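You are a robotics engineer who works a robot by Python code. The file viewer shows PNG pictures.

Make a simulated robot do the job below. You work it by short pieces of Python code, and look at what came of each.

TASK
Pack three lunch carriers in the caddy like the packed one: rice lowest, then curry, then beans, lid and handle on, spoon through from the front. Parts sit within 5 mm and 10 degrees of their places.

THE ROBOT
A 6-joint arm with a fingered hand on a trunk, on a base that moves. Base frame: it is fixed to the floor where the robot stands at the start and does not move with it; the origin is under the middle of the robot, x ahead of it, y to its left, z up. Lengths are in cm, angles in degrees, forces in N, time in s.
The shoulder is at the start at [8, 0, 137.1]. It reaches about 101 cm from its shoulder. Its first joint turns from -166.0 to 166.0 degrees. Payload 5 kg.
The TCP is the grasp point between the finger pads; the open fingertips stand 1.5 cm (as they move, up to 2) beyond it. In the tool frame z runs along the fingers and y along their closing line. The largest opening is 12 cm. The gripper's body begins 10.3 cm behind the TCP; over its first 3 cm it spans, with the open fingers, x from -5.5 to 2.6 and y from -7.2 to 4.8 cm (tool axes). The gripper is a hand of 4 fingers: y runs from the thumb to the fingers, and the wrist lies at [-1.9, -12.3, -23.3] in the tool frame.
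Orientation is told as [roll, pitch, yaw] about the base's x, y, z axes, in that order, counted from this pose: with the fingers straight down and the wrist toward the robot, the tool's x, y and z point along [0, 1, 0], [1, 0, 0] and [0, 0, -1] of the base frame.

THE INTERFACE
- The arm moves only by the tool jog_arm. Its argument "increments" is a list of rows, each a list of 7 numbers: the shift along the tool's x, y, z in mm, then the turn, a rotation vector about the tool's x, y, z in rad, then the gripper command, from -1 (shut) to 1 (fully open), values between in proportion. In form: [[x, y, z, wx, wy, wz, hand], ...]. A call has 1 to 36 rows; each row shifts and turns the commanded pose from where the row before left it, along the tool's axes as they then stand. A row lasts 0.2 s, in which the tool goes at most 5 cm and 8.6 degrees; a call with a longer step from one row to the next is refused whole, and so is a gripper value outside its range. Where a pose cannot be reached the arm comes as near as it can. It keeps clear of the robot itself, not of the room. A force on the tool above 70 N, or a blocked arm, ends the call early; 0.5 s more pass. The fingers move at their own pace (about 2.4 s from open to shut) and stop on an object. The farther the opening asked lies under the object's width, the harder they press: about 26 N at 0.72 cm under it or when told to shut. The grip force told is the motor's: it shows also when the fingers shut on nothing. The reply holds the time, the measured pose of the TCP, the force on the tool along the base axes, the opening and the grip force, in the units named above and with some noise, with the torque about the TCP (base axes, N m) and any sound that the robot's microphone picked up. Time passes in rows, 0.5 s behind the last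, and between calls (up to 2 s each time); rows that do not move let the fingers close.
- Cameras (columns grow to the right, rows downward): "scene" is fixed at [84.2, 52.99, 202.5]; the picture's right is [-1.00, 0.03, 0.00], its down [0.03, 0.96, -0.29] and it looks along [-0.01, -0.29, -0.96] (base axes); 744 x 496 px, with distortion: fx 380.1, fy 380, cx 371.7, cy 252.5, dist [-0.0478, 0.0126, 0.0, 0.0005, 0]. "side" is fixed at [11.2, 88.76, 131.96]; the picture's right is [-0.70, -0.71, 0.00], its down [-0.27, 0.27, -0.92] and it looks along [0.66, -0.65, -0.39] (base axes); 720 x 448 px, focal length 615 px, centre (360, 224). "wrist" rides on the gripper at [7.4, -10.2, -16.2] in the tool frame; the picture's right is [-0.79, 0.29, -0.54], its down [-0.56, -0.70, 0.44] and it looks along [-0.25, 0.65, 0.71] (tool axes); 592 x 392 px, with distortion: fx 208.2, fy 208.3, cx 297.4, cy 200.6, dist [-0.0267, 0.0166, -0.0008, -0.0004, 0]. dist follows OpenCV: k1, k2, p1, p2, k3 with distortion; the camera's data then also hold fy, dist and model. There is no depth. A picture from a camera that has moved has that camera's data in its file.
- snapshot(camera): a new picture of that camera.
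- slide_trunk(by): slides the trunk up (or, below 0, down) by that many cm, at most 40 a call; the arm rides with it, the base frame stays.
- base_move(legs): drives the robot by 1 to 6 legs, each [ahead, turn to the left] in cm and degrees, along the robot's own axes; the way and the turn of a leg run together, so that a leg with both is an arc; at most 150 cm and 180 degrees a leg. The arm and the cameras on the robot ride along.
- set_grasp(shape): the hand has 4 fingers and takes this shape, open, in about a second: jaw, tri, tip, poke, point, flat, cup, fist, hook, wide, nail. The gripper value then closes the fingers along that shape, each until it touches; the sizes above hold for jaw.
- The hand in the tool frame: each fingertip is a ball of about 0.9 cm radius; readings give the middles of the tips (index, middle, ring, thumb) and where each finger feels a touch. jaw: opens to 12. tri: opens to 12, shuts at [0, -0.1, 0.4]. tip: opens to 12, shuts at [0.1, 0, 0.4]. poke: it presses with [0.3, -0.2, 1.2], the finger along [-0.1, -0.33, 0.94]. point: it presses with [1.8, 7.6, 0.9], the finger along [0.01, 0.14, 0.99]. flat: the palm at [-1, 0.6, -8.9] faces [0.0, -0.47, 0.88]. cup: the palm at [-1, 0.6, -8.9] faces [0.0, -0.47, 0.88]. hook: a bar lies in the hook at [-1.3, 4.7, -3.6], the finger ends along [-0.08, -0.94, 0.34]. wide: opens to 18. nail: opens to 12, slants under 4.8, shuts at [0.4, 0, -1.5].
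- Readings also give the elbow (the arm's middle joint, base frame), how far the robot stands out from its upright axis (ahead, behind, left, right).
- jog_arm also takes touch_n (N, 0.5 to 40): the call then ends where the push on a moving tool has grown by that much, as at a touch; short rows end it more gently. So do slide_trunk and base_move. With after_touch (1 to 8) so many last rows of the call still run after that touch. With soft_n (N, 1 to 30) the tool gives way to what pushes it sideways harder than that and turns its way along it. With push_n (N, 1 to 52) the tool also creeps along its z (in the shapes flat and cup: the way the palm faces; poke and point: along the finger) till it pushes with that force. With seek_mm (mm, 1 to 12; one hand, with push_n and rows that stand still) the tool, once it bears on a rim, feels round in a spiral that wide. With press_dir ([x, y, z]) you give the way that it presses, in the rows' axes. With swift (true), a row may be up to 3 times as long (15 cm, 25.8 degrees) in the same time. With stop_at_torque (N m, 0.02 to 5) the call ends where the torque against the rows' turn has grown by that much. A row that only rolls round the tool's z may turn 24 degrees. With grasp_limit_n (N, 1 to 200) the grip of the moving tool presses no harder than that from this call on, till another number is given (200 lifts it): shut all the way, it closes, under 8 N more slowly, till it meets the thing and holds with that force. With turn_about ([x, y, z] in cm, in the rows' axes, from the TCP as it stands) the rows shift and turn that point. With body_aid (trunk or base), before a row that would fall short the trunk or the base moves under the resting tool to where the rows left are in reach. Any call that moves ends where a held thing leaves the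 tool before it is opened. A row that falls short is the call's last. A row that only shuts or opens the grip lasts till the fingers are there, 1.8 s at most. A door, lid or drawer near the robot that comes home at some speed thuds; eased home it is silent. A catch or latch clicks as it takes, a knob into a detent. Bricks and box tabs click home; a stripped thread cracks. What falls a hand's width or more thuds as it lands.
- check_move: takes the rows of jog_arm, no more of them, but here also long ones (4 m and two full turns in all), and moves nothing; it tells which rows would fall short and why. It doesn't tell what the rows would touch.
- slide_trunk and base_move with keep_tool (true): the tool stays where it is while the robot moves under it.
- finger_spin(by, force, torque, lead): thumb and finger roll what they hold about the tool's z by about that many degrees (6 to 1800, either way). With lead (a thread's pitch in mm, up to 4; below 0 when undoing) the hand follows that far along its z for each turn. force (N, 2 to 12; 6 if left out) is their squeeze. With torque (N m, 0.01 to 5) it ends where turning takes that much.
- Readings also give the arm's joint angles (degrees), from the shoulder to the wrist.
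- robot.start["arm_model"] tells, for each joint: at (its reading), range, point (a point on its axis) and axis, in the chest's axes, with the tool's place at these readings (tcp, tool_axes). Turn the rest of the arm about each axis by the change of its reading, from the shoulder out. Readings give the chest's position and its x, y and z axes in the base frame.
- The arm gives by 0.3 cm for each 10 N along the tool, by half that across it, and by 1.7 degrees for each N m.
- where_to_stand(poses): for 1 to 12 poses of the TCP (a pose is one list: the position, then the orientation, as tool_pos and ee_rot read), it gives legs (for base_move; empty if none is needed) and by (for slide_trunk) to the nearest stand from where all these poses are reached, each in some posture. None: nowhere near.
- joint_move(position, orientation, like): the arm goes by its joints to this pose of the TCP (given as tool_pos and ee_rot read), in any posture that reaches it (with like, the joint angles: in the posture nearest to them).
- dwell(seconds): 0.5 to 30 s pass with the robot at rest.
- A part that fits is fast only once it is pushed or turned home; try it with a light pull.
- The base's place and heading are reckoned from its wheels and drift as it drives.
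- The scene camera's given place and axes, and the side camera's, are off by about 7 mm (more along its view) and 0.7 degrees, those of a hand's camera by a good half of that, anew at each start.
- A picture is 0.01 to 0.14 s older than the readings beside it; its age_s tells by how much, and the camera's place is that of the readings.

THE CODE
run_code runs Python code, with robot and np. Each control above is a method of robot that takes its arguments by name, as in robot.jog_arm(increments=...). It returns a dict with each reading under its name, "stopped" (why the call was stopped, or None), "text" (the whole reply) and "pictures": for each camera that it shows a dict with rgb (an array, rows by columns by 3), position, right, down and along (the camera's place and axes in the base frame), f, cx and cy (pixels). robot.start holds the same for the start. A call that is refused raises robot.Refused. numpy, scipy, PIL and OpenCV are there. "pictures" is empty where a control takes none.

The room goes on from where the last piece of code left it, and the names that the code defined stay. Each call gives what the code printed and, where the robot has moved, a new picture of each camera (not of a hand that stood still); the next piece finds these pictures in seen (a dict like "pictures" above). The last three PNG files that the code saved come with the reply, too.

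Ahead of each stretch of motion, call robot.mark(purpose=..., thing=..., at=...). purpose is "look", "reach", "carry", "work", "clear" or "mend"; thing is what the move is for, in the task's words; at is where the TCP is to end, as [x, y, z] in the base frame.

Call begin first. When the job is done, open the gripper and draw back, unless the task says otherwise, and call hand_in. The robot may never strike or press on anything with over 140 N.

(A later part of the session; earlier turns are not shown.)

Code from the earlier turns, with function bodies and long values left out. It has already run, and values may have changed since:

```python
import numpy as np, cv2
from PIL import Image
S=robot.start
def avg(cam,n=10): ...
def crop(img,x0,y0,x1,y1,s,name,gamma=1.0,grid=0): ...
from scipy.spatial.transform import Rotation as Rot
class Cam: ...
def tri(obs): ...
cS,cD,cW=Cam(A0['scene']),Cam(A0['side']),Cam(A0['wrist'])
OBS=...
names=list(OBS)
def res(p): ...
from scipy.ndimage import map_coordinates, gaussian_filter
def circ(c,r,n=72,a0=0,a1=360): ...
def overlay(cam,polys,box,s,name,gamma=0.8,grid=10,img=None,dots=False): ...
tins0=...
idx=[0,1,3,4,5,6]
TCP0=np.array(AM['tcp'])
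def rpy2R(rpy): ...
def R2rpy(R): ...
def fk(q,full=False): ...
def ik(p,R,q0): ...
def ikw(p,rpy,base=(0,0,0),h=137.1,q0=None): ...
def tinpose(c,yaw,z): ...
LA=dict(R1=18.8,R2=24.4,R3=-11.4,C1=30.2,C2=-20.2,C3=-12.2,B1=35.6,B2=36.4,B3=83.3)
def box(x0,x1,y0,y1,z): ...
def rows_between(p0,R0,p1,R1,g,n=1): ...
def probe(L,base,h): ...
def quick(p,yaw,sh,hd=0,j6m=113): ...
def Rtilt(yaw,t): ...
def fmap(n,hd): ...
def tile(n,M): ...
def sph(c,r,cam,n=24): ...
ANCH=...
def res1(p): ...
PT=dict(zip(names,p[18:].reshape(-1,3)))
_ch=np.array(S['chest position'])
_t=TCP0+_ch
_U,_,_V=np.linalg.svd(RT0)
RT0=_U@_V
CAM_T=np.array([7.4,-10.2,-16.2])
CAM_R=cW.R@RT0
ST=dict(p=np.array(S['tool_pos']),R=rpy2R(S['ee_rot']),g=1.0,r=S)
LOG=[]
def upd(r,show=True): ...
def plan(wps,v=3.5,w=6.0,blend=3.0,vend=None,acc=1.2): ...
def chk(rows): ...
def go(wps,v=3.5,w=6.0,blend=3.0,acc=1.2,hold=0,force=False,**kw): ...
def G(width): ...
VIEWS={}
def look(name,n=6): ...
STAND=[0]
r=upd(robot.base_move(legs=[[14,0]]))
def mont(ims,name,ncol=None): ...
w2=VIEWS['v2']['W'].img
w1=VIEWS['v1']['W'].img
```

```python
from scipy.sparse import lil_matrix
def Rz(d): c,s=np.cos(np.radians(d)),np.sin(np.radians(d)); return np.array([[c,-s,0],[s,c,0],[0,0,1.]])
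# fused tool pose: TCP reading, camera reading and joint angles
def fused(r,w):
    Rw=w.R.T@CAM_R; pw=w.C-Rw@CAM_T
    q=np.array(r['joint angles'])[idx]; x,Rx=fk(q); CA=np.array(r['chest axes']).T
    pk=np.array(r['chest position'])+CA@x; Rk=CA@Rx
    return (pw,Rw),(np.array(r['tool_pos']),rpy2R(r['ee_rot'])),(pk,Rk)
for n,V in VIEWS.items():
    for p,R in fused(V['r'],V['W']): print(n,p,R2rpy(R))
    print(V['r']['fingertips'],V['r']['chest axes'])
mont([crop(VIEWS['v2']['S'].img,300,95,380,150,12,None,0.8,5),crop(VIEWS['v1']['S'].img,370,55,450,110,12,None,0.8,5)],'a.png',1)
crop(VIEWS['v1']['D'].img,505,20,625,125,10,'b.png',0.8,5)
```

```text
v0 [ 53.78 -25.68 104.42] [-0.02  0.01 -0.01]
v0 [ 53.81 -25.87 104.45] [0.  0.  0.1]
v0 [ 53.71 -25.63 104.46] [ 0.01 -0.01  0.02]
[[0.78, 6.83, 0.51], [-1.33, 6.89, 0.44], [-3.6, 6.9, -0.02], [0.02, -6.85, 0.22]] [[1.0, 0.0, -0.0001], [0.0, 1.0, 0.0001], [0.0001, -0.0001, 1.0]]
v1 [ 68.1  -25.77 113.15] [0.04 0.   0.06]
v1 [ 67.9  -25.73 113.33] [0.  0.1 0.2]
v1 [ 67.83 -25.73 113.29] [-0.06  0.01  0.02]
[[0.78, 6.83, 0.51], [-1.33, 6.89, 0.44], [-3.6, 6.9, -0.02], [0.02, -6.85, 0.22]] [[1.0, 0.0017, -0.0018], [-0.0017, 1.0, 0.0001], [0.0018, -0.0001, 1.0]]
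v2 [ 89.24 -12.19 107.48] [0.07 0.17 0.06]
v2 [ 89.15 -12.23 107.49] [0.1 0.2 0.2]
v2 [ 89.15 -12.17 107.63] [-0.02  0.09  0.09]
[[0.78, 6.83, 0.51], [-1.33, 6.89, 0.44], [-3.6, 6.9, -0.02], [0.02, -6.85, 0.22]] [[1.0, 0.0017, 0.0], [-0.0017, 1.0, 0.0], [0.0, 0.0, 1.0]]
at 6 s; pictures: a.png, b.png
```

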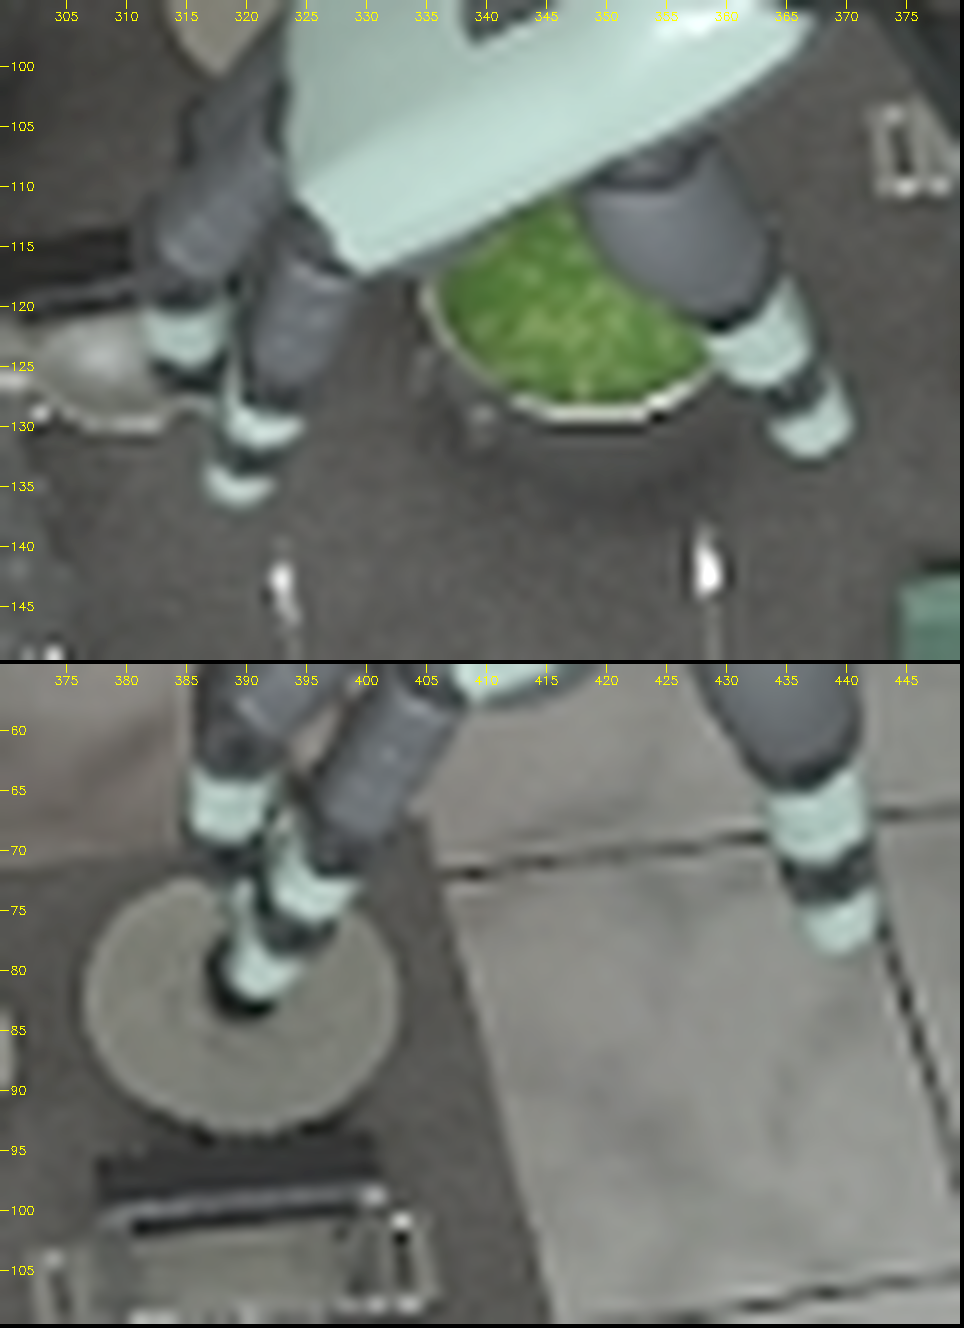

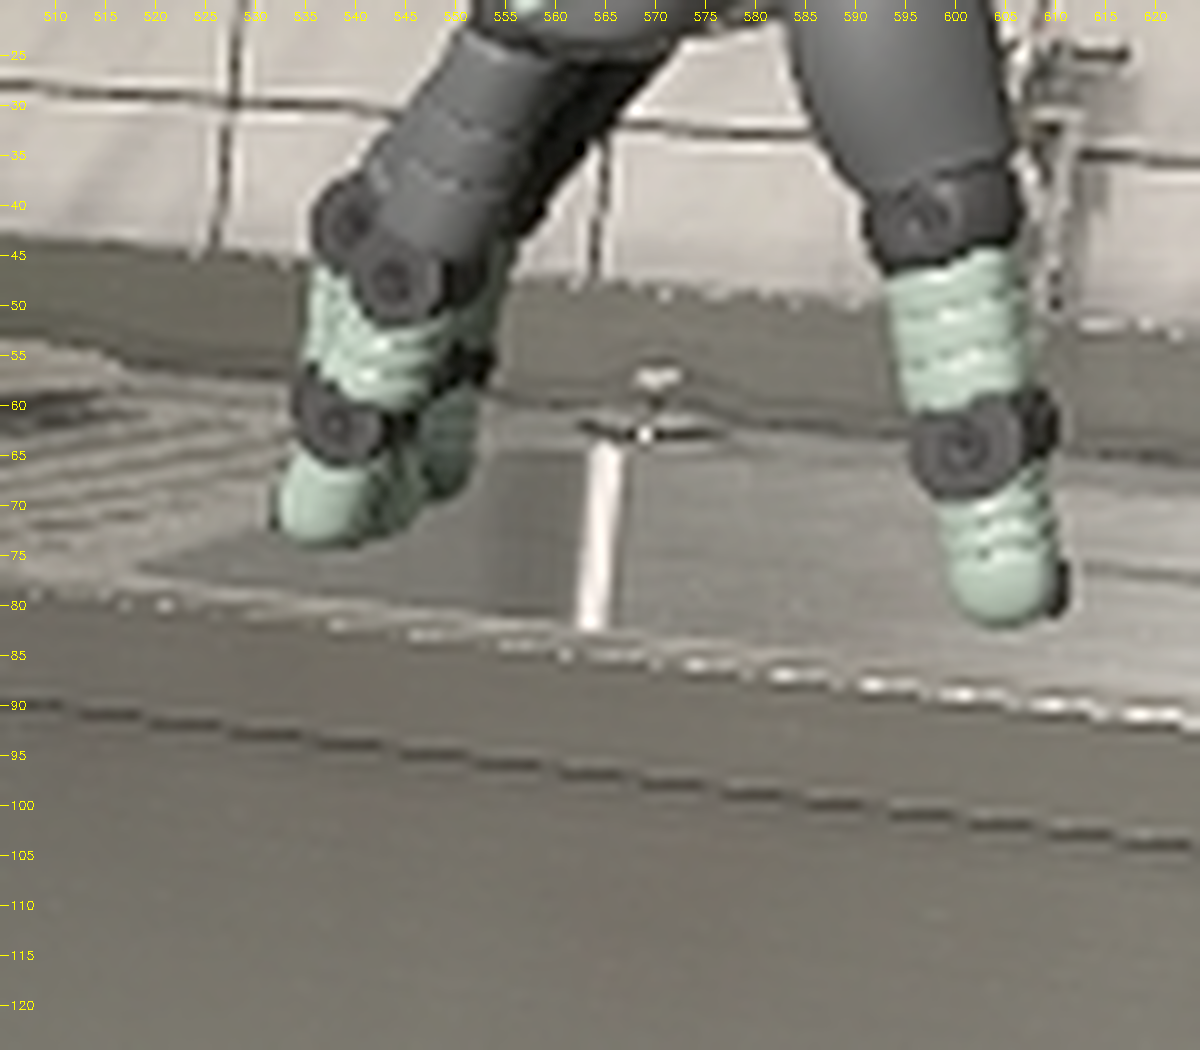

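```python
PAR={}; BL={}   # parameters; residual blocks: key -> (param names, function, robust)
def addp(n,v,sig=None,mean=None):
    PAR[n]=np.atleast_1d(np.array(v,float))
    if sig is not None:
        m=PAR[n].copy() if mean is None else np.array(mean,float); sg=np.array(sig,float); BL['prior',n]=([n],lambda a,m=m,sg=sg:(a-m)/sg,False)
def solve(free=None,it=8,verbose=False,keys=None):
    free=list(PAR) if free is None else [f for f in free]
    off={};N=0
    for n in free: off[n]=N; N+=len(PAR[n])
    blocks=[(k,b) for k,b in BL.items() if any(n in off for n in b[0]) and (keys is None or keys(k))]
    for _ in range(it):
        H=np.zeros((N,N)); g=np.zeros(N); cost=0
        for k,(ns,f,rob) in blocks:
            a=[PAR[n] for n in ns]; r=np.ravel(f(*a))
            if len(r)==0: continue
            cols=[];ii=[]
            for j,n in enumerate(ns):
                if n not in off: continue
                for c in range(len(a[j])):
                    b=list(a); b[j]=a[j].copy(); b[j][c]+=1e-5; cols.append((np.ravel(f(*b))-r)/1e-5); ii.append(off[n]+c)
            Jm=np.array(cols).T; w=1/(1+(r/rob)**2) if rob else np.ones(len(r))
            H[np.ix_(ii,ii)]+=Jm.T@(Jm*w[:,None]); g[ii]+=Jm.T@(w*r); cost+=(w*r*r).sum()
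        d=-np.linalg.solve(H+1e-6*np.eye(N),g)
        for n in free: PAR[n]=PAR[n]+d[off[n]:off[n]+len(PAR[n])]
        if np.abs(d).max()<2e-4: break
    C=np.linalg.inv(H+1e-6*np.eye(N)); SIG.update({n:np.sqrt(np.diag(C)[off[n]:off[n]+len(PAR[n])]) for n in free})
    if verbose: print('cost',cost)
SIG={}
def rv2R(d): return cv2.Rodrigues(np.radians(np.array(d,float)))[0]
addp('S',np.zeros(6),[.6,.6,1.2,.45,.45,.45]); addp('D',np.zeros(6),[.7,.7,.6,.45,.45,.45]); addp('HE',np.zeros(6),[.35,.35,.45,.3,.3,.3])
addp('st0',np.zeros(3),[.01,.01,.01])
STC={0:np.zeros(2)}
def newstand(k,sig=(.3,.3,.3)):
    STC[k]=np.array(ST['r']['chest position'][:2]); 
    prev=PAR[f'st{k-1}']; c=o2w(np.r_[STC[k],0],np.eye(3),k-1)[0][:2]
    addp(f'st{k}',np.r_[c-STC[k],prev[2]],sig)
def o2w_(p,R,s,k):
    c=np.r_[STC[k],0]; Z=Rz(s[2]); return Z@(p-c)+c+[s[0],s[1],0],Z@R
def o2w(p,R,k=None): k=STAND[0] if k is None else k; return o2w_(np.array(p,float),R,PAR[f'st{k}'],k)
def w2o(p,R,k=None):
    k=STAND[0] if k is None else k; s=PAR[f'st{k}']; c=np.r_[STC[k],0]; Z=Rz(-s[2]); return Z@(np.array(p,float)-c-[s[0],s[1],0])+c,Z@R
def fuse(r,w):
    F=fused(r,w); wt=np.array([.35,.35,.3]); p=sum(a*f[0] for a,f in zip(wt,F))+np.array([0,0,0]); R=Rot.from_matrix([f[1] for f in F]).mean(wt).as_matrix(); return p,R
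def regview(n):
    V=VIEWS[n]; V['p'],V['R']=fuse(V['r'],V['W']); addp('n_'+n,np.zeros(6),[.08]*3+[.1]*3)
def toolw_(n,s,e):
    V=VIEWS[n]; p,R=o2w_(V['p'],V['R'],s,V['stand']); return p+e[:3],rv2R(e[3:])@R
def toolw(n): return toolw_(n,PAR[f"st{VIEWS[n]['stand']}"],PAR['n_'+n])
def camfun(n,c):
    V=VIEWS[n]
    if c in 'SD':
        def f(a):
            k=V[c].copy(); k.C=V[c].C+a[:3]; k.R=V[c].R@rv2R(a[3:]).T; return k
        return [c],f
    def f(h,s,e):
        p,R=toolw_(n,s,e); k=V['W'].copy(); k.C=p+R@(CAM_T+CAM_R.T@h[:3]); k.R=rv2R(h[3:]).T@CAM_R@R.T; return k
    return ['HE',f"st{V['stand']}",'n_'+n],f
def getcam(n,c): ns,f=camfun(n,c); return f(*[PAR[a] for a in ns])
def addpt(n,c,mod,uv,sig=0.5,tag=None):
    pn,pf=mod; cn,cf=camfun(n,c); allp=list(dict.fromkeys(cn+pn)); uv=np.array(uv,float)
    ic=[allp.index(a) for a in cn]; ip=[allp.index(a) for a in pn]
    BL['pt',n,c,tag or pn[0]]=(allp,lambda *a:(cf(*[a[i] for i in ic]).proj(pf(*[a[i] for i in ip]))-uv)/sig,2.5)
def freept(n): return [n],lambda a:a
def tipmod(n,i):
    t=np.array(VIEWS[n]['r']['fingertips'][i])
    def f(s,e): p,R=toolw_(n,s,e); return p+R@t
    return [f"st{VIEWS[n]['stand']}",'n_'+n],f
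STC[1]=np.array(VIEWS['v2']['r']['chest position'][:2]); addp('st1',np.zeros(3),[.2,.1,.2])
for n in VIEWS: regview(n)
BL['prior','n_v1']=(['n_v1'],lambda a:a/np.array([.15]*3+[.15]*3),False)
OBS['sp1tip']=dict(S=(315.5,182.7),D=(383.5,195.7),W=(256.7,104.2)); OBS['sp2tip']=dict(S=(302.5,184.7),W=(261.2,97.3)); OBS['sp3tip']=dict(S=(289.4,186.6),D=(353,187.5),W=(264,90.3))
O1={'r1a+':(194,225.5),'r1a-':(162.5,274.5),'r1b+':(179.5,217.8),'r1b-':(145.8,268.5),'r2a+':(127.5,193.8),'r2a-':(77.5,242.5),'r2b+':(111.3,185),'r2b-':(55.5,234),'r3a+':(43.8,154.3),'r3b+':(22,143.3),'w1+':(228.5,226.5),'w1-':(192.5,295.5),'dot':(71.3,249),
'f1+':(253.7,123.3),'f1-':(229.3,151),'f2+':(196.8,78),'f2-':(158.2,99.3),'f3+':(120,29),'f3-':(60.5,44.2),'sp1tip':(223.3,148.3),'sp2tip':(229,139.3),'sp3tip':(234.7,129.8)}
O2={'f1+':(286.3,224.7),'f1-':(257,301.7),'f2+':(198.5,165.8),'f2-':(134.5,237.7),'f3+':(73.3,104.7),'r2a+':(91,349),'r2b+':(62,341.5),'r1b+':(176,367.5),'r1a+':(197,373.8),'w1+':(247.3,369.8),'sp1tip':(235,225.3),'sp2tip':(242.5,208.3),'sp3tip':(248.7,193.2)}
for n,ob in OBS.items():
    if n in('d1','d2','d3'): continue
    addp(n,PT.get(n,[103,-8,83]))
    for c,uv in ob.items(): addpt('v0',c,freept(n),uv,0.5)
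for v,O in (('v1',O1),('v2',O2)):
    for n,uv in O.items(): addpt(v,'W',freept(n),uv,0.7)
for i,(X,ob) in enumerate(ANCH):
    for c,uv in ob.items(): addpt('v0',c,tipmod('v0',i),uv,1.0 if c=='W' and i<3 else (3 if c=='W' else .6),f'tip{i}')
for v,c,i,uv in [('v2','D',0,(411.3,93.2)),('v2','D',1,(417.5,92.3)),('v2','D',2,(424.3,88.3)),('v2','D',3,(466.3,101.5)),('v2','S',0,(319.5,133.7)),('v2','S',3,(367,129.7)),
  ('v1','D',0,(537.3,69.5)),('v1','D',2,(547.5,65)),('v1','D',3,(604.8,77)),('v1','S',0,(391,79.3)),('v1','S',3,(439.3,75.5))]: addpt(v,c,tipmod(v,i),uv,.6,f'tip{i}')
def level(ns,s,key): BL['lvl',key]=(ns,lambda *a:(np.array([x[2] for x in a])-np.mean([x[2] for x in a]))/s,False)
level(names[:12],.04,'ring'); level(['t--','t++'],.1,'tab'); level(['f1+','f1-','f2+','f2-','f3+','f3-'],.05,'strap'); level(['sp1tip','sp2tip','sp3tip'],.05,'sp')
solve(verbose=True,it=15)
for n in ['S','D','HE','st1','n_v0','n_v1','n_v2']+list(OBS):
    if n in PAR: print(n,PAR[n],SIG[n])
for k,(ns,f,rob) in BL.items():
    r=f(*[PAR[n] for n in ns])
    if np.abs(r).max()>2: print(k,r)
```

```text
cost 118.8509567871637
S [-0.33  0.28 -1.46  0.09  0.32 -0.42] [0.36 0.36 0.36 0.16 0.16 0.16]
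D [-0.46 -0.12  0.68  0.17  0.37 -0.13] [0.35 0.36 0.25 0.09 0.12 0.16]
HE [ 0.26 -0.45 -0.36  0.25 -0.09  0.11] [0.09 0.08 0.11 0.14 0.16 0.13]
st1 [-0.13  0.   -0.03] [0.12 0.09 0.1 ]
n_v0 [ 0.03 -0.01  0.01  0.06  0.06 -0.02] [0.08 0.07 0.07 0.08 0.08 0.09]
n_v1 [ 0.02  0.04  0.05 -0.06 -0.05 -0.  ] [0.09 0.09 0.08 0.11 0.1  0.1 ]
n_v2 [-0.03 -0.01 -0.03 -0.   -0.08  0.  ] [0.07 0.07 0.07 0.09 0.09 0.09]
r1a+ [ 76.78 -14.68  83.85] [0.13 0.13 0.11]
r1a- [ 65.88 -15.68  83.86] [0.12 0.13 0.11]
r1b+ [ 76.57 -11.51  83.85] [0.13 0.13 0.11]
r1b- [ 65.57 -12.67  83.83] [0.12 0.13 0.11]
r2a+ [75.53 -1.2  83.86] [0.14 0.14 0.11]
r2a- [64.61 -2.19 83.85] [0.13 0.13 0.11]
r2b+ [75.38  1.9  83.85] [0.14 0.14 0.11]
r2b- [64.42  0.82 83.83] [0.13 0.13 0.11]
r3a+ [74.43 12.23 83.85] [0.16 0.16 0.12]
r3a- [63.39 11.21 83.87] [0.14 0.15 0.12]
r3b+ [74.25 15.25 83.84] [0.16 0.16 0.12]
r3b- [63.27 14.18 83.82] [0.15 0.16 0.12]
w1+ [ 79.25 -20.64  86.91] [0.13 0.14 0.14]
w1- [ 64.54 -22.07  86.8 ] [0.12 0.13 0.14]
w2+ [75.57 21.79 86.86] [0.17 0.18 0.13]
w2- [60.67 20.63 86.95] [0.18 0.21 0.17]
dot [63.6  -2.11 83.39] [0.13 0.13 0.14]
f1+ [ 95.09 -12.67 101.24] [0.17 0.16 0.1 ]
f1- [ 84.63 -12.88 101.23] [0.14 0.13 0.1 ]
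f2+ [ 95.28   1.   101.23] [0.17 0.16 0.1 ]
f2- [ 84.62   0.57 101.27] [0.14 0.14 0.1 ]
f3+ [ 92.99  13.61 101.2 ] [0.18 0.17 0.1 ]
f3- [ 82.45  12.64 101.24] [0.16 0.16 0.1 ]
t-- [ 65.92 -57.84  81.54] [0.19 0.36 0.18]
t++ [105.22  57.95  81.55] [0.33 0.28 0.18]
k1 [ 96.16 -46.28  84.21] [0.24 0.36 0.24]
k2 [ 84.63 -48.51  83.91] [0.22 0.35 0.23]
k3 [ 72.23 -50.18  84.12] [0.19 0.35 0.22]
sp1tip [100.06  -7.96  83.79] [0.19 0.17 0.15]
sp2tip [104.5   -7.37  83.8 ] [0.21 0.19 0.15]
sp3tip [108.86  -6.67  83.81] [0.22 0.19 0.15]
('pt', 'v0', 'S', 'w2+') [-0.28 -2.25]
('pt', 'v0', 'S', 'f1+') [2.43 1.94]
('pt', 'v0', 'D', 'f1+') [-1.92  2.65]
('pt', 'v0', 'W', 'f1+') [ 2.92 -1.03]
('pt', 'v0', 'W', 'f1-') [ 3.53 -0.48]
('pt', 'v0', 'W', 'f2-') [3.03 1.94]
at 6 s; pictures: none, as the robot has not moved
```

```python
def lum(V,c):
    k='_g'+c
    if k not in V: V[k]=gaussian_filter(V[c].img.astype(np.float32),(0.5,0.5,0))
    return V[k]
HANDPOLY=np.array([(592,215),(440,175),(385,147),(345,153),(295,190),(298,210),(322,228),(303,262),(265,300),(252,330),(262,347),(300,338),(395,272),(420,335),(490,392),(592,392)],np.int32)
def handmask(V):
    if 'mask' not in V:
        m=np.zeros((392,592),np.uint8); cv2.fillPoly(m,[HANDPOLY],1); V['mask']=m
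    return V['mask']
EDG={}
def addedge(n,c,tag,pn,pf,mode='out',w=2.5,sig=0.5,thr=4,keep=None,usemask=True,closed=False,wmax=14):
    """pf(*params)->(N,3) ordered points; mode: 'any' edge, 'out' bright inside/dark outside, 'dark' or 'bright' ridge"""
    V=VIEWS[n]; cn,cf=camfun(n,c); allp=list(dict.fromkeys(cn+pn)); ic=[allp.index(a) for a in cn]; ip=[allp.index(a) for a in pn]
    cam=cf(*[PAR[a] for a in cn]); X=pf(*[PAR[a] for a in pn]); key=('edge',n,c,tag); BL.pop(key,None); EDG.pop(key,None)
    q=(X-cam.C)@cam.R.T; front=(q[:,2]>2)&(np.hypot(q[:,0],q[:,1])<1.9*q[:,2])
    if front.sum()<3: return
    uv=cam.proj(X); T=np.gradient(uv,axis=0) if not closed else np.roll(uv,-1,0)-np.roll(uv,1,0)
    T/=np.linalg.norm(T,axis=1,keepdims=True)+1e-9; Nn=np.stack([T[:,1],-T[:,0]],1)
    if closed: Nn*=np.sign(((uv-uv.mean(0))*Nn).sum())
    im=lum(V,c); H,W=im.shape[:2]
    ok=front&(uv[:,0]>3)&(uv[:,0]<W-4)&(uv[:,1]>3)&(uv[:,1]<H-4)
    if keep is not None: ok&=keep(X,cam) if callable(keep) else keep
    ui=np.clip(np.nan_to_num(uv).round().astype(int),0,[W-1,H-1])
    if c=='W' and usemask: ok&=handmask(V)[ui[:,1],ui[:,0]]==0
    if 'mask'+c in V: ok&=V['mask'+c][ui[:,1],ui[:,0]]==0
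    I=np.where(ok)[0]
    if len(I)<3: return
    s=np.arange(-w-6,w+6.01,0.25); pts=uv[I,None]+Nn[I,None]*s[None,:,None]
    pr=0
    for dt in (-.8,0,.8):
        pp=pts+T[I,None]*dt; pr=pr+np.stack([map_coordinates(im[...,k],[pp[...,1],pp[...,0]],order=1,mode='nearest') for k in range(3)],-1)/3
    from scipy.ndimage import gaussian_filter1d as g1
    if mode in('any','out','in'):
        d=g1(pr,2,axis=1,order=1)*4
        sc=np.sqrt((d**2).mean(-1)) if mode=='any' else (-d.mean(-1) if mode=='out' else d.mean(-1))
    elif mode=='dark': sc=g1(pr[...,1],wmax,axis=1,order=2)*wmax**2
    else: sc=-g1(pr.mean(-1),3,axis=1,order=2)*16
    sw=np.where(np.abs(s)<=w,sc*np.exp(-.5*(s/w)**2),-1e9); loc=(sc>=np.roll(sc,1,1))&(sc>=np.roll(sc,-1,1)); sw=np.where(loc,sw,-1e9)
    j=np.clip(sw.argmax(1),1,len(s)-2); a=np.arange(len(I)); good=(sw[a,j]>0)&(sc[a,j]>thr)
    y0,y1,y2=sc[a,j-1],sc[a,j],sc[a,j+1]; o=s[j]+0.25*np.clip(.5*(y0-y2)/(y0-2*y1+y2-1e-9),-1,1)
    I=I[good]; E=uv[I]+Nn[I]*o[good,None]; Ni=Nn[I]
    if len(I)<3: return
    sg=sig*max(1,np.sqrt(len(I)/16))
    EDG[key]=E
    BL[key]=(allp,lambda *a:((cf(*[a[i] for i in ic]).proj(pf(*[a[i] for i in ip])[I])-E)*Ni).sum(1)/sg,0.5/sg)
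def pose6(p): return p[:3],Rz(p[5])@rv2R([p[3],p[4],0])
addp('zt',[81.6],[1]); addp('FD',[5.15,.35,5.3,.95,.15,19.6],[.3,.15,.3,.2,.05,.5])
def frame_local(name):  # -> param names, function giving (origin,R)
    return [name,'zt'],lambda f,z:(np.array([f[0],f[1],z[0]]),Rz(f[2]))
def fit_frame(n,c,name,loc,w=2.5,disc=True,zr=(1.0,17.5),straps=(1,-1)):
    pn,lf=loc; k=len(pn); cam=getcam(n,c); o,R=lf(*[PAR[a] for a in pn]); D=PAR['FD']
    if disc:
        a=np.radians(np.arange(0,360,7.5)); U=np.stack([np.cos(a),np.sin(a),0*a],1)
        def pf(*a): o,R=lf(*a[:k]); D=a[k]; return o+(U*D[0]+[0,0,D[1]])@R.T
        addedge(n,c,name+'disc',pn+['FD'],pf,'any',w,closed=True,keep=np.abs(U[:,1])>.25)
    zz=np.linspace(*zr,16)
    for s in straps:
        cs=[(i,j) for i in(-1,1) for j in(-1,1)]; m=cam.proj(o+np.array([[s*D[2],0,z] for z in (np.mean(zr)-1,np.mean(zr)+1)])@R.T); t=m[1]-m[0]
        lat=[np.dot(cam.proj(o+R@[s*D[2]+i*D[4],j*D[3],np.mean(zr)]),[t[1],-t[0]]) for i,j in cs]
        for e,(i,j) in enumerate([cs[np.argmin(lat)],cs[np.argmax(lat)]]):
            def pf(*a,s=s,i=i,j=j): o,R=lf(*a[:k]); D=a[k]; return o+np.stack([0*zz+s*D[2]+i*D[4],0*zz+j*D[3],zz],1)@R.T
            if c!='S': addedge(n,c,f'{name}s{s}{e}',pn+['FD'],pf,'any',w,thr=3,sig=.6)
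def frame_polys(o,R):
    D=PAR['FD']; h=D[5]; P=[o+(circ([0,0,D[1]],D[0],49,0,367.5))@R.T]
    for s in(1,-1):
        for i in (-1,1):
            x=s*D[2]+i*D[4]; P.append(o+np.array([[x,-D[3],0],[x,-D[3],h-.8],[x,-.45,h],[x,.45,h],[x,D[3],h-.8],[x,D[3],0]])@R.T)
    return P
for i,v in zip((1,2,3),[(89.86,-12.8,0.5),(89.95,.8,2),(87.7,13.1,5.5)]):
    addp(f'F{i}',v)
    for s,sn in((1,'+'),(-1,'-')):
        BL['link',i,s]=([f'F{i}','zt','FD',f'f{i}{sn}'],lambda f,z,D,p,s=s:(np.r_[f[:2],z[0]]+Rz(f[2])@[s*D[2],0,D[5]]-p)/.08,False)
BL['link','tab']=(['zt','t--','t++'],lambda z,a,b:np.array([a[2]-z[0],b[2]-z[0]])/.1,False)
# caddy: centre x,y, yaw, pitch of seats, ring radius, ring z
addp('CAD',[70.0,-.16,5.1,13.5,5.75,83.85])
def seatc(C,i): return np.r_[C[:2],C[5]]+Rz(C[2])@[0,(i-2)*C[3],0]
def fit_caddy(n,c,w=2.5,seats=(1,2,3)):
    a=np.radians(np.arange(0,360,7.5)); U=np.stack([np.cos(a),np.sin(a),0*a],1); cam=getcam(n,c)
    for i in seats:
        px=.3*cam.fx/max(5,(seatc(PAR['CAD'],i)-cam.C)@cam.R[2])
        addedge(n,c,f'ring{i}',['CAD'],lambda C,i=i:seatc(C,i)+(U*C[4])@Rz(C[2]).T,'dark',w,closed=True,keep=np.abs(U[:,1])>.36,wmax=max(3,px*4),thr=6,sig=.7)
addp('TD',[5.0,6.4,5.0,4.4],[.2,.5,.5,.5])
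def tin_local(name):
    j='RCB'.index(name[0])+1; return [name,'zt','TD'],lambda t,z,D:(np.array([t[0],t[1],z[0]+D[j]]),Rz(t[2]))
def fit_tin(n,c,name,loc,w=2.5,keep=None,**kw):
    pn,lf=loc; k=len(pn); a=np.radians(np.arange(0,360,6)); U=np.stack([np.cos(a),np.sin(a),0*a],1)
    def pf(*a): o,R=lf(*a[:k]); return o+(U*a[k][0])@R.T
    addedge(n,c,name+'rim',pn+['TD'],pf,'out',w,closed=True,thr=6,keep=keep,**kw)
for n,(a,b) in tins0.items():
    X,e=tri([(getcam('v0','S'),np.array(a)),(getcam('v0','D'),np.array(b))]); addp(n,[X[0],X[1],LA[n]],[3,3,3])
for w in (3,2,1.5):
    for v,c in [('v0','S'),('v0','D'),('v0','W'),('v1','W'),('v2','W')]:
        fit_caddy(v,c,w+.5)
        for i in (1,2,3): fit_frame(v,c,f'F{i}',frame_local(f'F{i}'),w)
        for n in tins0:
            if c!='W' or n=='C1' or (n=='B2' and v!='v2'): fit_tin(v,c,n,tin_local(n),w)
    solve(verbose=True,it=5)
for n in ['S','D','HE','st1','zt','FD','CAD','TD','F1','F2','F3']+list(tins0): print(n,PAR[n],SIG[n])
def show(n,c,polys,box,s,name,gamma=.8,edges=True):
    cam=getcam(n,c); im=overlay(cam,polys,box,s,None,gamma)
    if edges:
        for k,E in EDG.items():
            if k[1]==n and k[2]==c:
                for q in (E-box[:2]+.5)*s-.5: cv2.circle(im,(int(round(q[0])),int(round(q[1]))),1,(255,255,255),-1)
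    if name: Image.fromarray(im).save(name)
    return im
def ev(loc): return loc[1](*[PAR[a] for a in loc[0]])
def cir(o,R,r,z=0): return o+circ([0,0,z],r,49,0,367.5)@R.T
def scene_polys():
    P=[]
    for i in(1,2,3): P+=frame_polys(*ev(frame_local(f'F{i}')))+[cir(seatc(PAR['CAD'],i),np.eye(3),PAR['CAD'][4])]
    for n in tins0: P.append(cir(*ev(tin_local(n)),PAR['TD'][0]))
    return P
show('v2','W',scene_polys(),(0,90,300,392),4,'a.png'); show('v1','W',scene_polys(),(0,20,340,330),4,'b.png'); _=show('v0','D',scene_polys(),(200,110,570,420),4,'c.png')
```

```text
cost 501.20036599594323
cost 470.5990350853446
cost 452.0314902941793
S [-0.05  0.03 -1.53  0.13  0.36 -0.59] [0.31 0.29 0.3  0.11 0.12 0.15]
D [-0.59 -0.17  0.54  0.16  0.27 -0.09] [0.32 0.34 0.13 0.04 0.05 0.15]
HE [ 0.26 -0.46 -0.31  0.28 -0.12  0.02] [0.06 0.07 0.09 0.1  0.09 0.11]
st1 [-0.12  0.02 -0.07] [0.12 0.09 0.09]
zt [81.66] [0.14]
FD [ 5.18  0.53  5.38  0.98  0.1  19.59] [0.02 0.09 0.02 0.01 0.01 0.11]
CAD [70.1  -0.37  4.75 13.44  5.65 83.45] [0.11 0.11 0.18 0.04 0.02 0.1 ]
TD [5.1  6.49 5.14 4.55] [0.02 0.1  0.1  0.1 ]
F1 [ 90.01 -13.06   0.55] [0.13 0.12 0.19]
F2 [90.05  0.66  2.41] [0.14 0.13 0.18]
F3 [87.74 13.18  5.25] [0.15 0.14 0.19]
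R1 [90.81 34.41 18.77] [0.2  0.19 3.  ]
R2 [72.93 46.66 24.37] [0.2 0.2 3. ]
R3 [100.4   50.25 -11.42] [0.24 0.23 3.  ]
C1 [102.65  19.49  30.2 ] [0.19 0.18 3.  ]
C2 [ 74.89  31.83 -20.21] [0.17 0.17 3.  ]
C3 [ 59.56  44.87 -12.24] [0.19 0.2  3.  ]
B1 [61.53 30.03 35.6 ] [0.16 0.17 3.  ]
B2 [ 87.91 -32.12  36.4 ] [0.13 0.13 3.  ]
B3 [110.34 -44.74  83.3 ] [0.19 0.21 3.  ]
at 6 s; pictures: a.png, b.png, c.png
```

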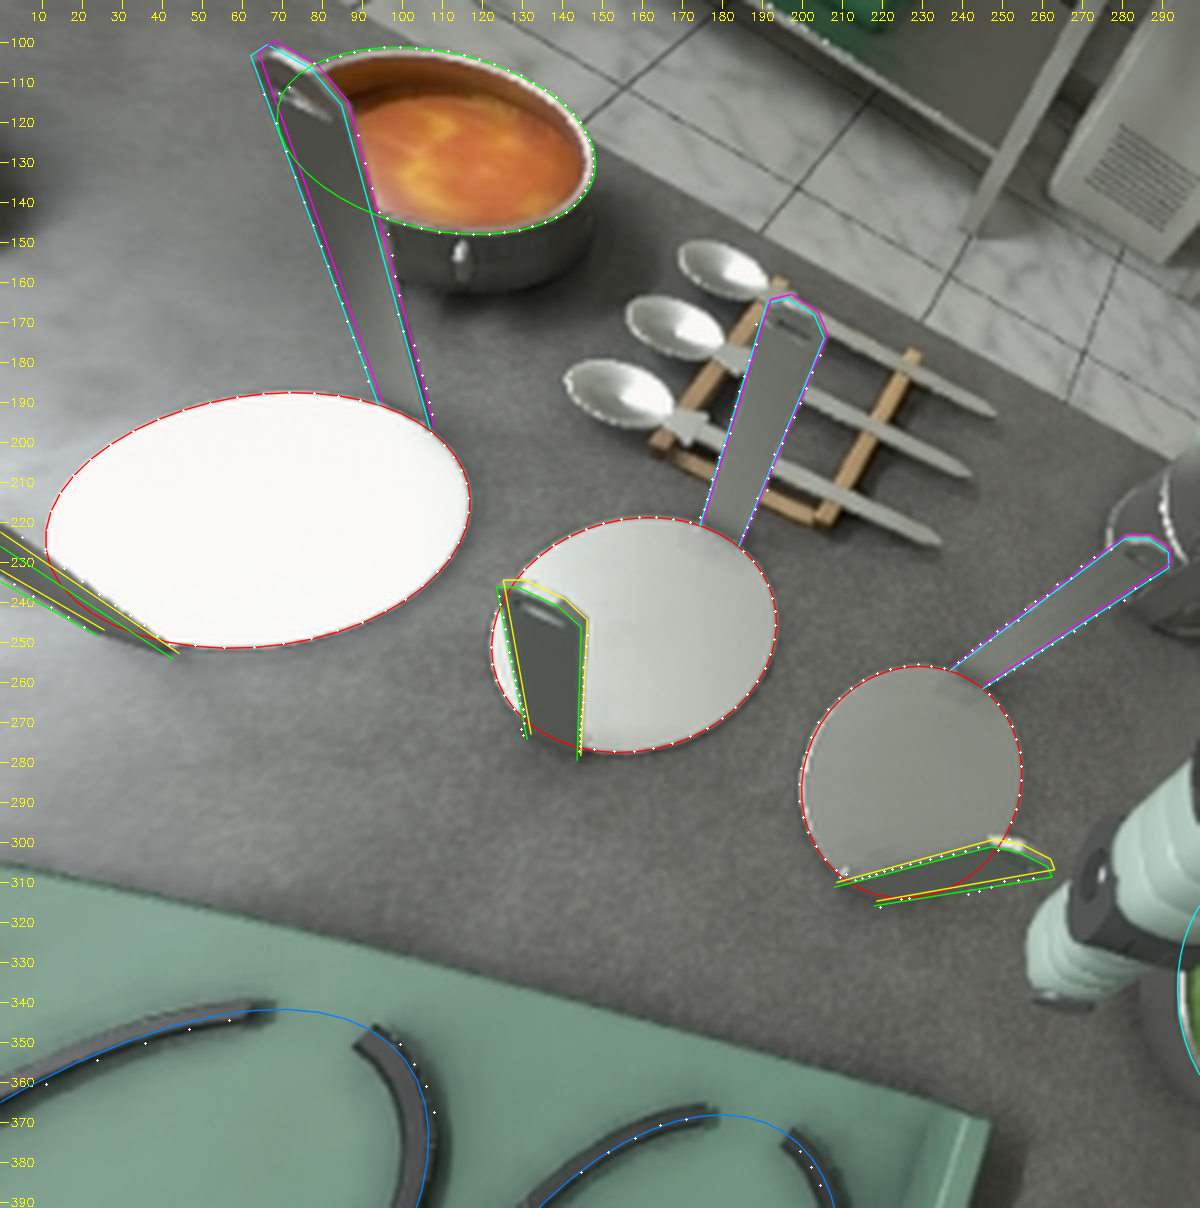

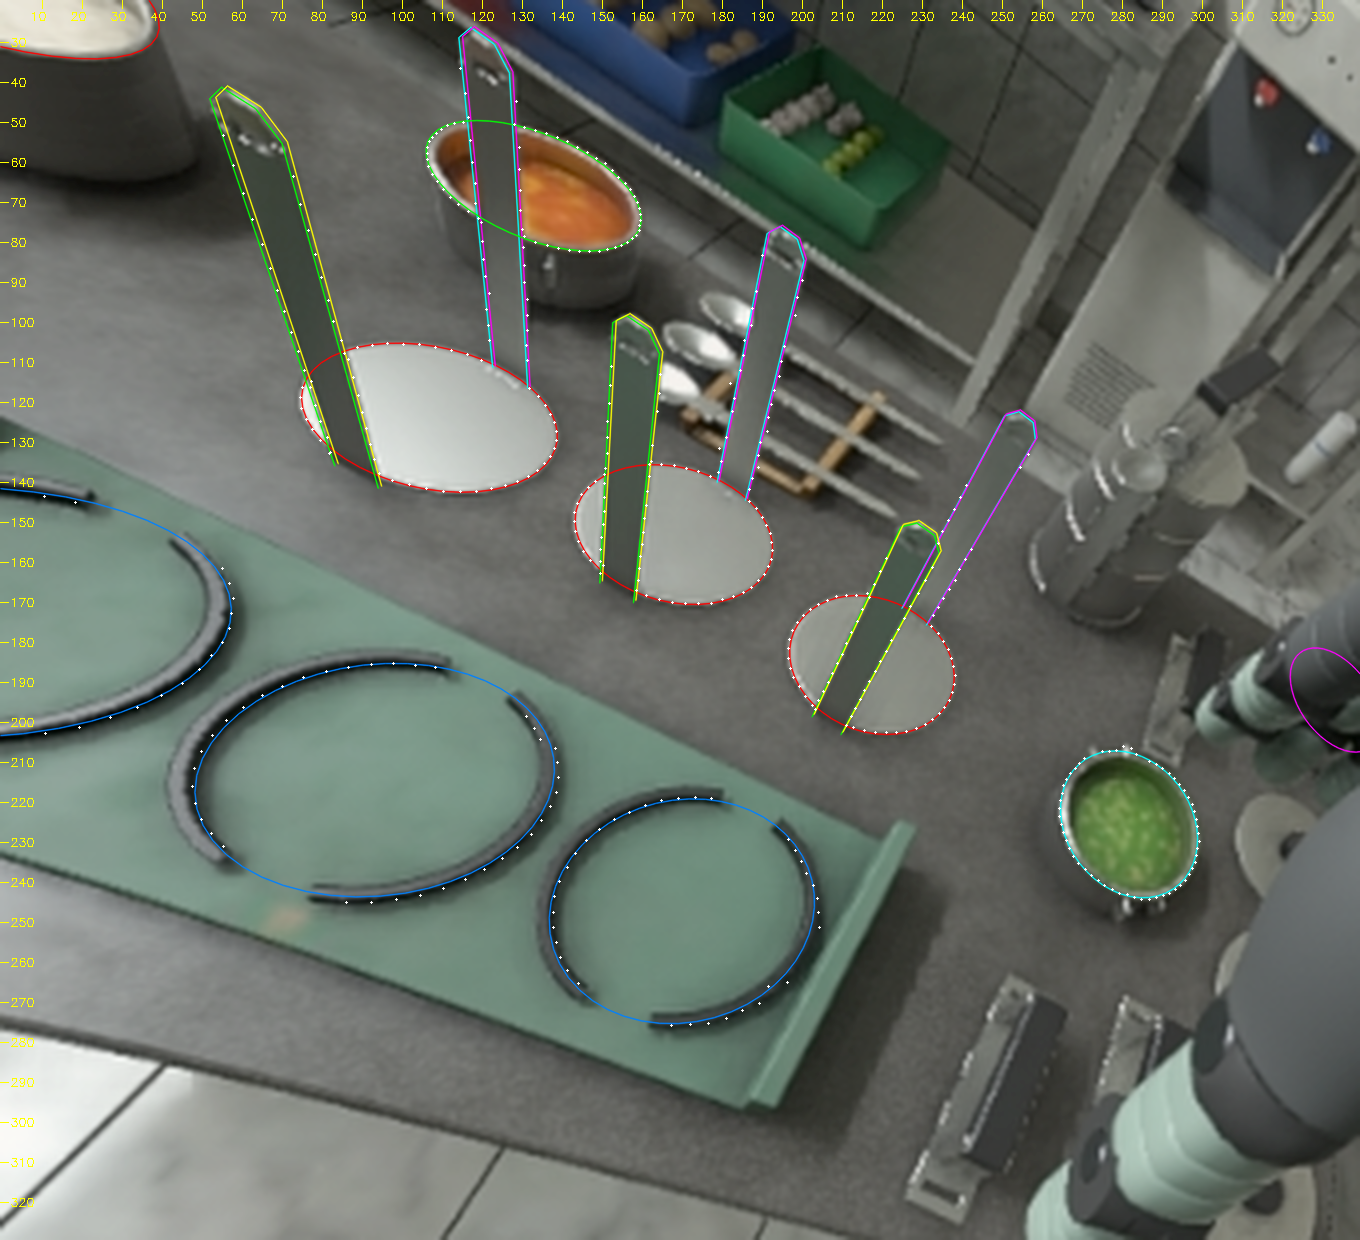

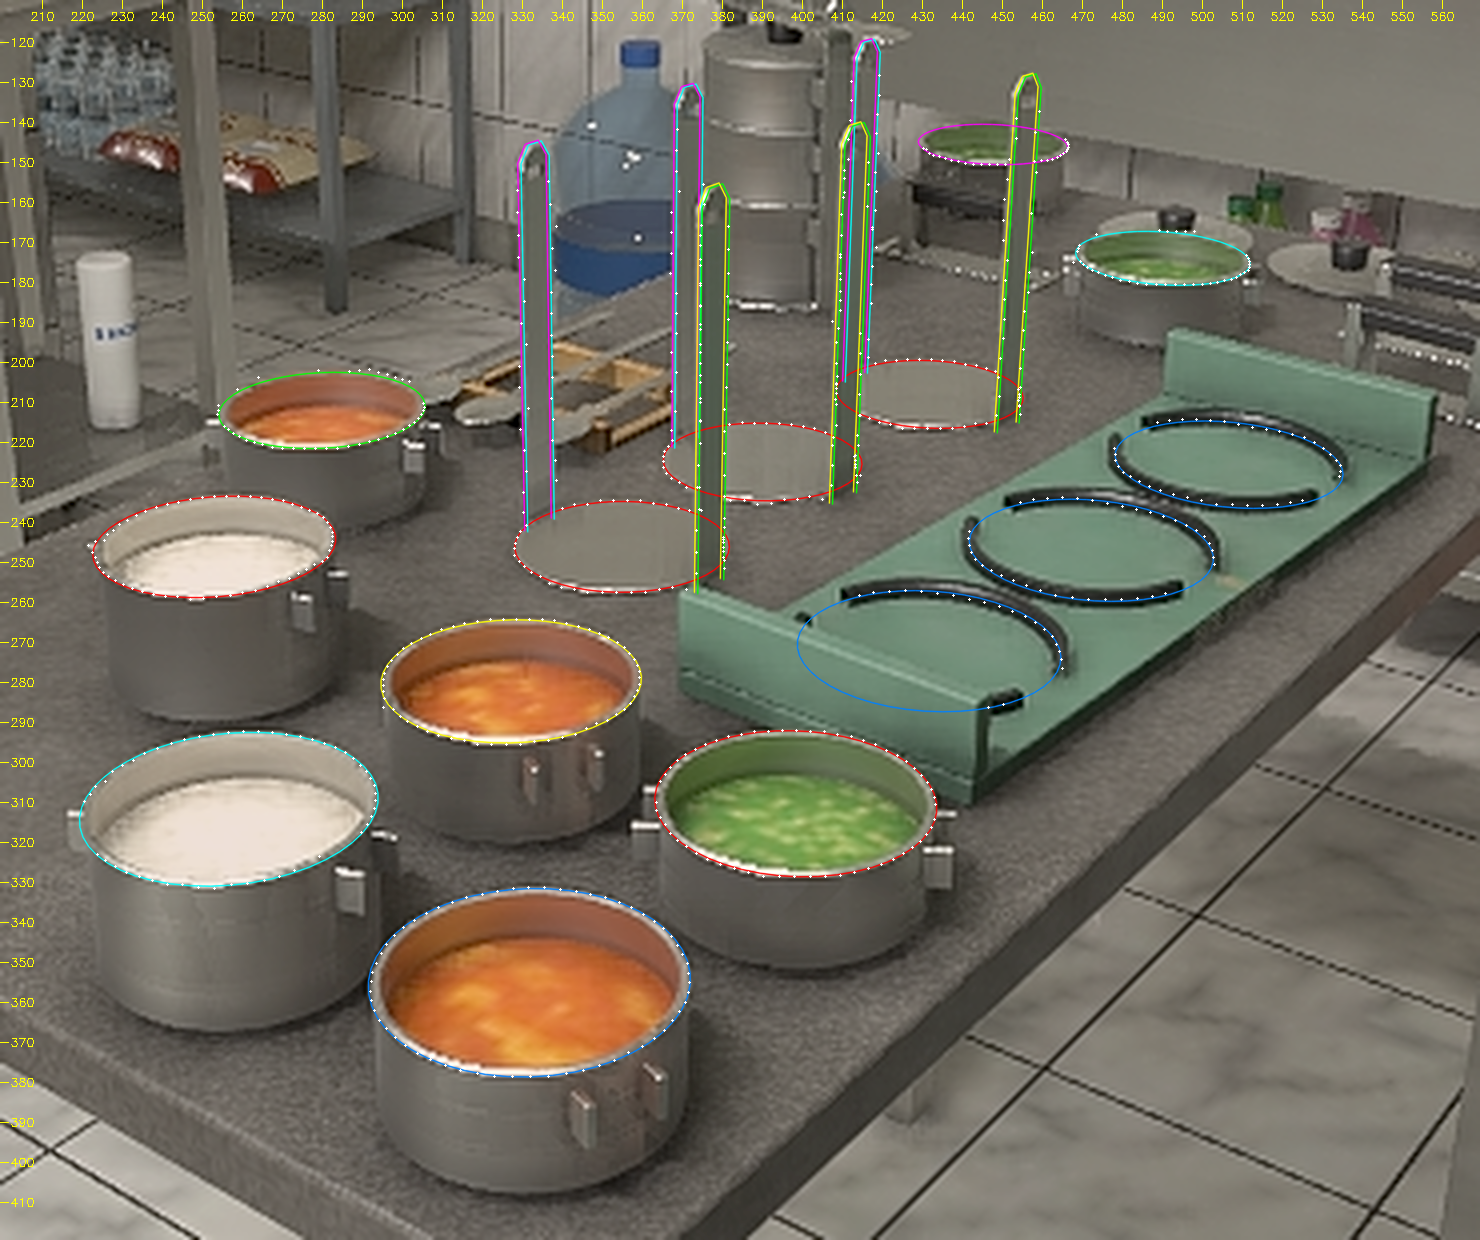

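```python
def addring(n,c,i,w=2.5,keep=None):
    V=VIEWS[n]; cn,cf=camfun(n,c); allp=cn+['CAD']; cam=getcam(n,c); key=('edge',n,c,f'ring{i}'); BL.pop(key,None); EDG.pop(key,None)
    a=np.radians(np.arange(0,360,7.5)); U=np.stack([np.cos(a),np.sin(a),0*a],1); pf=lambda C:seatc(C,i)+(U*C[4])@Rz(C[2]).T
    X=pf(PAR['CAD']); q=(X-cam.C)@cam.R.T; front=(q[:,2]>2)&(np.hypot(q[:,0],q[:,1])<1.9*q[:,2]); uv=cam.proj(X)
    T=np.roll(uv,-1,0)-np.roll(uv,1,0); T/=np.linalg.norm(T,axis=1,keepdims=True); Nn=np.stack([T[:,1],-T[:,0]],1)
    im=lum(V,c); H,W=im.shape[:2]; gr=im[...,1]-im[...,0]
    ok=front&(uv[:,0]>8)&(uv[:,0]<W-9)&(uv[:,1]>8)&(uv[:,1]<H-9)&(np.abs(U[:,1])>.36)
    if keep is not None: ok&=keep(X,cam)
    I=[];E=[]
    for j in np.where(ok)[0]:
        if c=='W' and handmask(V)[int(uv[j,1]),int(uv[j,0])]: continue
        hw=.33*cam.fx/q[j,2]*np.linalg.norm(q[j])/q[j,2]; s=np.arange(-hw-w-2.5,hw+w+2.5,.2); P=uv[j]+Nn[j]*s[:,None]
        g=map_coordinates(gr,[P[:,1],P[:,0]],order=1,mode='nearest'); m=np.argmin(np.where(np.abs(s)<w+.5,g,1e9))
        hi=min(g[:m+1].max(),g[m:].max())
        if hi<15 or g[m]>0.55*hi: continue
        th=g[m]+.45*(hi-g[m]); l=m; r=m
        while g[l]<th: l-=1
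        while g[r]<th: r+=1
        sl=s[l]+.2*(g[l]-th)/(g[l]-g[l+1]); sr=s[r]-.2*(g[r]-th)/(g[r]-g[r-1])
        if sr-sl>3*hw+2: continue
        I.append(j); E.append(uv[j]+Nn[j]*(sl+sr)/2)
    if len(I)<3: return
    E=np.array(E); Ni=Nn[I]; sg=.6*max(1,np.sqrt(len(I)/16)); EDG[key]=E
    BL[key]=(allp,lambda *a:((cf(*a[:-1]).proj(pf(a[-1])[I])-E)*Ni).sum(1)/sg,.6/sg)
def fit_caddy(n,c,w=2.5,seats=(1,2,3),keep=None):
    for i in seats: addring(n,c,i,w,keep)
for w in (3,2):
    for v,c in [('v0','S'),('v0','D'),('v0','W'),('v1','W'),('v2','W')]: fit_caddy(v,c,w)
    solve(verbose=True,it=4)
for n in ['HE','st1','zt','FD','CAD','TD','F1','F2','F3']: print(n,PAR[n],SIG[n])
show('v1','W',scene_polys(),(0,120,240,310),5,'a.png')
def upd(r,show=True,pred=None):
    ST['r']=r; w=Cam(robot.snapshot(camera='wrist')['pictures']['wrist']); p,R=o2w(*fuse(r,w))
    if pred is not None and r['stopped'] is None and np.linalg.norm(pred[0]-p)<.3:
        p=.5*(p+pred[0]); R=Rot.from_matrix([R,pred[1]]).mean().as_matrix()
    ST['p'],ST['R']=p,R; LOG.append(r['text'])
    if show:
        print('t',r['time'],'stop',r['stopped'],'p',ST['p'],'rpy',R2rpy(ST['R']),'F',r['ft_force'],'M',r['moment'],'w',r['gripper_width'],'gf',r['gripper_force'],'q',r['joint angles'],'h',r['chest position'][2])
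        known=('time','tool_pos','ee_rot','ft_force','moment','gripper_width','gripper_force','shape','fingertips','joint angles','elbow','trunk travel','robot x','stands out','chest','joints allow')
        ex=[l for l in r['text'].split('\n') if not l.startswith(known)]
        if ex: print('   ',' | '.join(ex))
    return r
def go(wps,v=3.5,w=6.0,blend=3.0,acc=1.2,hold=0,force=False,**kw):
    rows,tr=plan(wps,v,w,blend,acc=acc); rows+=[[0,0,0,0,0,0,rows[-1][6]]]*hold
    assert len(rows)<=36,len(rows)
    c=chk(rows)
    if not c.startswith('every row') and not force: raise RuntimeError(c)
    r=robot.jog_arm(increments=rows,**kw); ST['g']=rows[-1][6]; return upd(r,pred=tr[-1])
def grip(width,n=2,**kw):
    g=G(width); r=robot.jog_arm(increments=[[0,0,0,0,0,0,g]]*n,**kw); ST['g']=g; upd(r,pred=(ST['p'],ST['R'])); print('   tips',r['fingertips']); return r
def look(name,n=6):
    V={c:Cam(avg(k,n if c=='W' else 3)[0]) for c,k in zip('SDW',['scene','side','wrist'])}
    V['r']=ST['r']; V['stand']=STAND[0]; VIEWS[name]=V; regview(name); return V
def sync(n): ST['p'],ST['R']=toolw(n)
def mark(purpose,thing,p): robot.mark(purpose=purpose,thing=thing,at=[round(float(x),1) for x in w2o(p,np.eye(3))[0]])
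def frame_grasp(i):
    f=PAR[f'F{i}']; R=rpy2R([0,0,f[2]+7.1]); c=np.array([f[0],f[1],PAR['zt'][0]+PAR['FD'][5]-1.25]); return c-R@[-.655,.18,.33],R
sync('v2'); p,R=frame_grasp(1); print(p,ST['p'])
mark('reach','right carrier frame',p)
go([(p+[0,0,3.3],R,1)],v=2)
look('v3')
```

```text
cost 443.02391090368786
cost 442.26028775649866
HE [ 0.24 -0.48 -0.29  0.27 -0.1   0.02] [0.06 0.07 0.09 0.1  0.09 0.11]
st1 [-0.11  0.01 -0.06] [0.12 0.09 0.09]
zt [81.64] [0.14]
FD [ 5.18  0.53  5.38  0.98  0.1  19.6 ] [0.02 0.09 0.02 0.01 0.01 0.11]
CAD [70.02 -0.31  5.07 13.46  5.67 83.62] [0.11 0.11 0.16 0.04 0.02 0.1 ]
TD [5.11 6.49 5.14 4.55] [0.02 0.1  0.1  0.1 ]
F1 [ 90.03 -13.06   0.53] [0.13 0.12 0.19]
F2 [90.07  0.65  2.42] [0.14 0.13 0.18]
F3 [87.77 13.17  5.26] [0.15 0.14 0.19]
[ 89.77 -12.44 100.32] [ 89.03 -12.29 107.53]
t 7.2 stop None p [ 89.83 -12.45 103.69] rpy [-0.06 -0.03  7.48] F [0.5, -0.6, 0.2] M [-0.01, 0.03, 0.04] w 11.98 gf 0.1 q [15.9, 34.6, 0.0, 83.1, 13.7, -83.2, -20.6] h 145.96
at 7 s; pictures: scene, wrist, side, a.png
```

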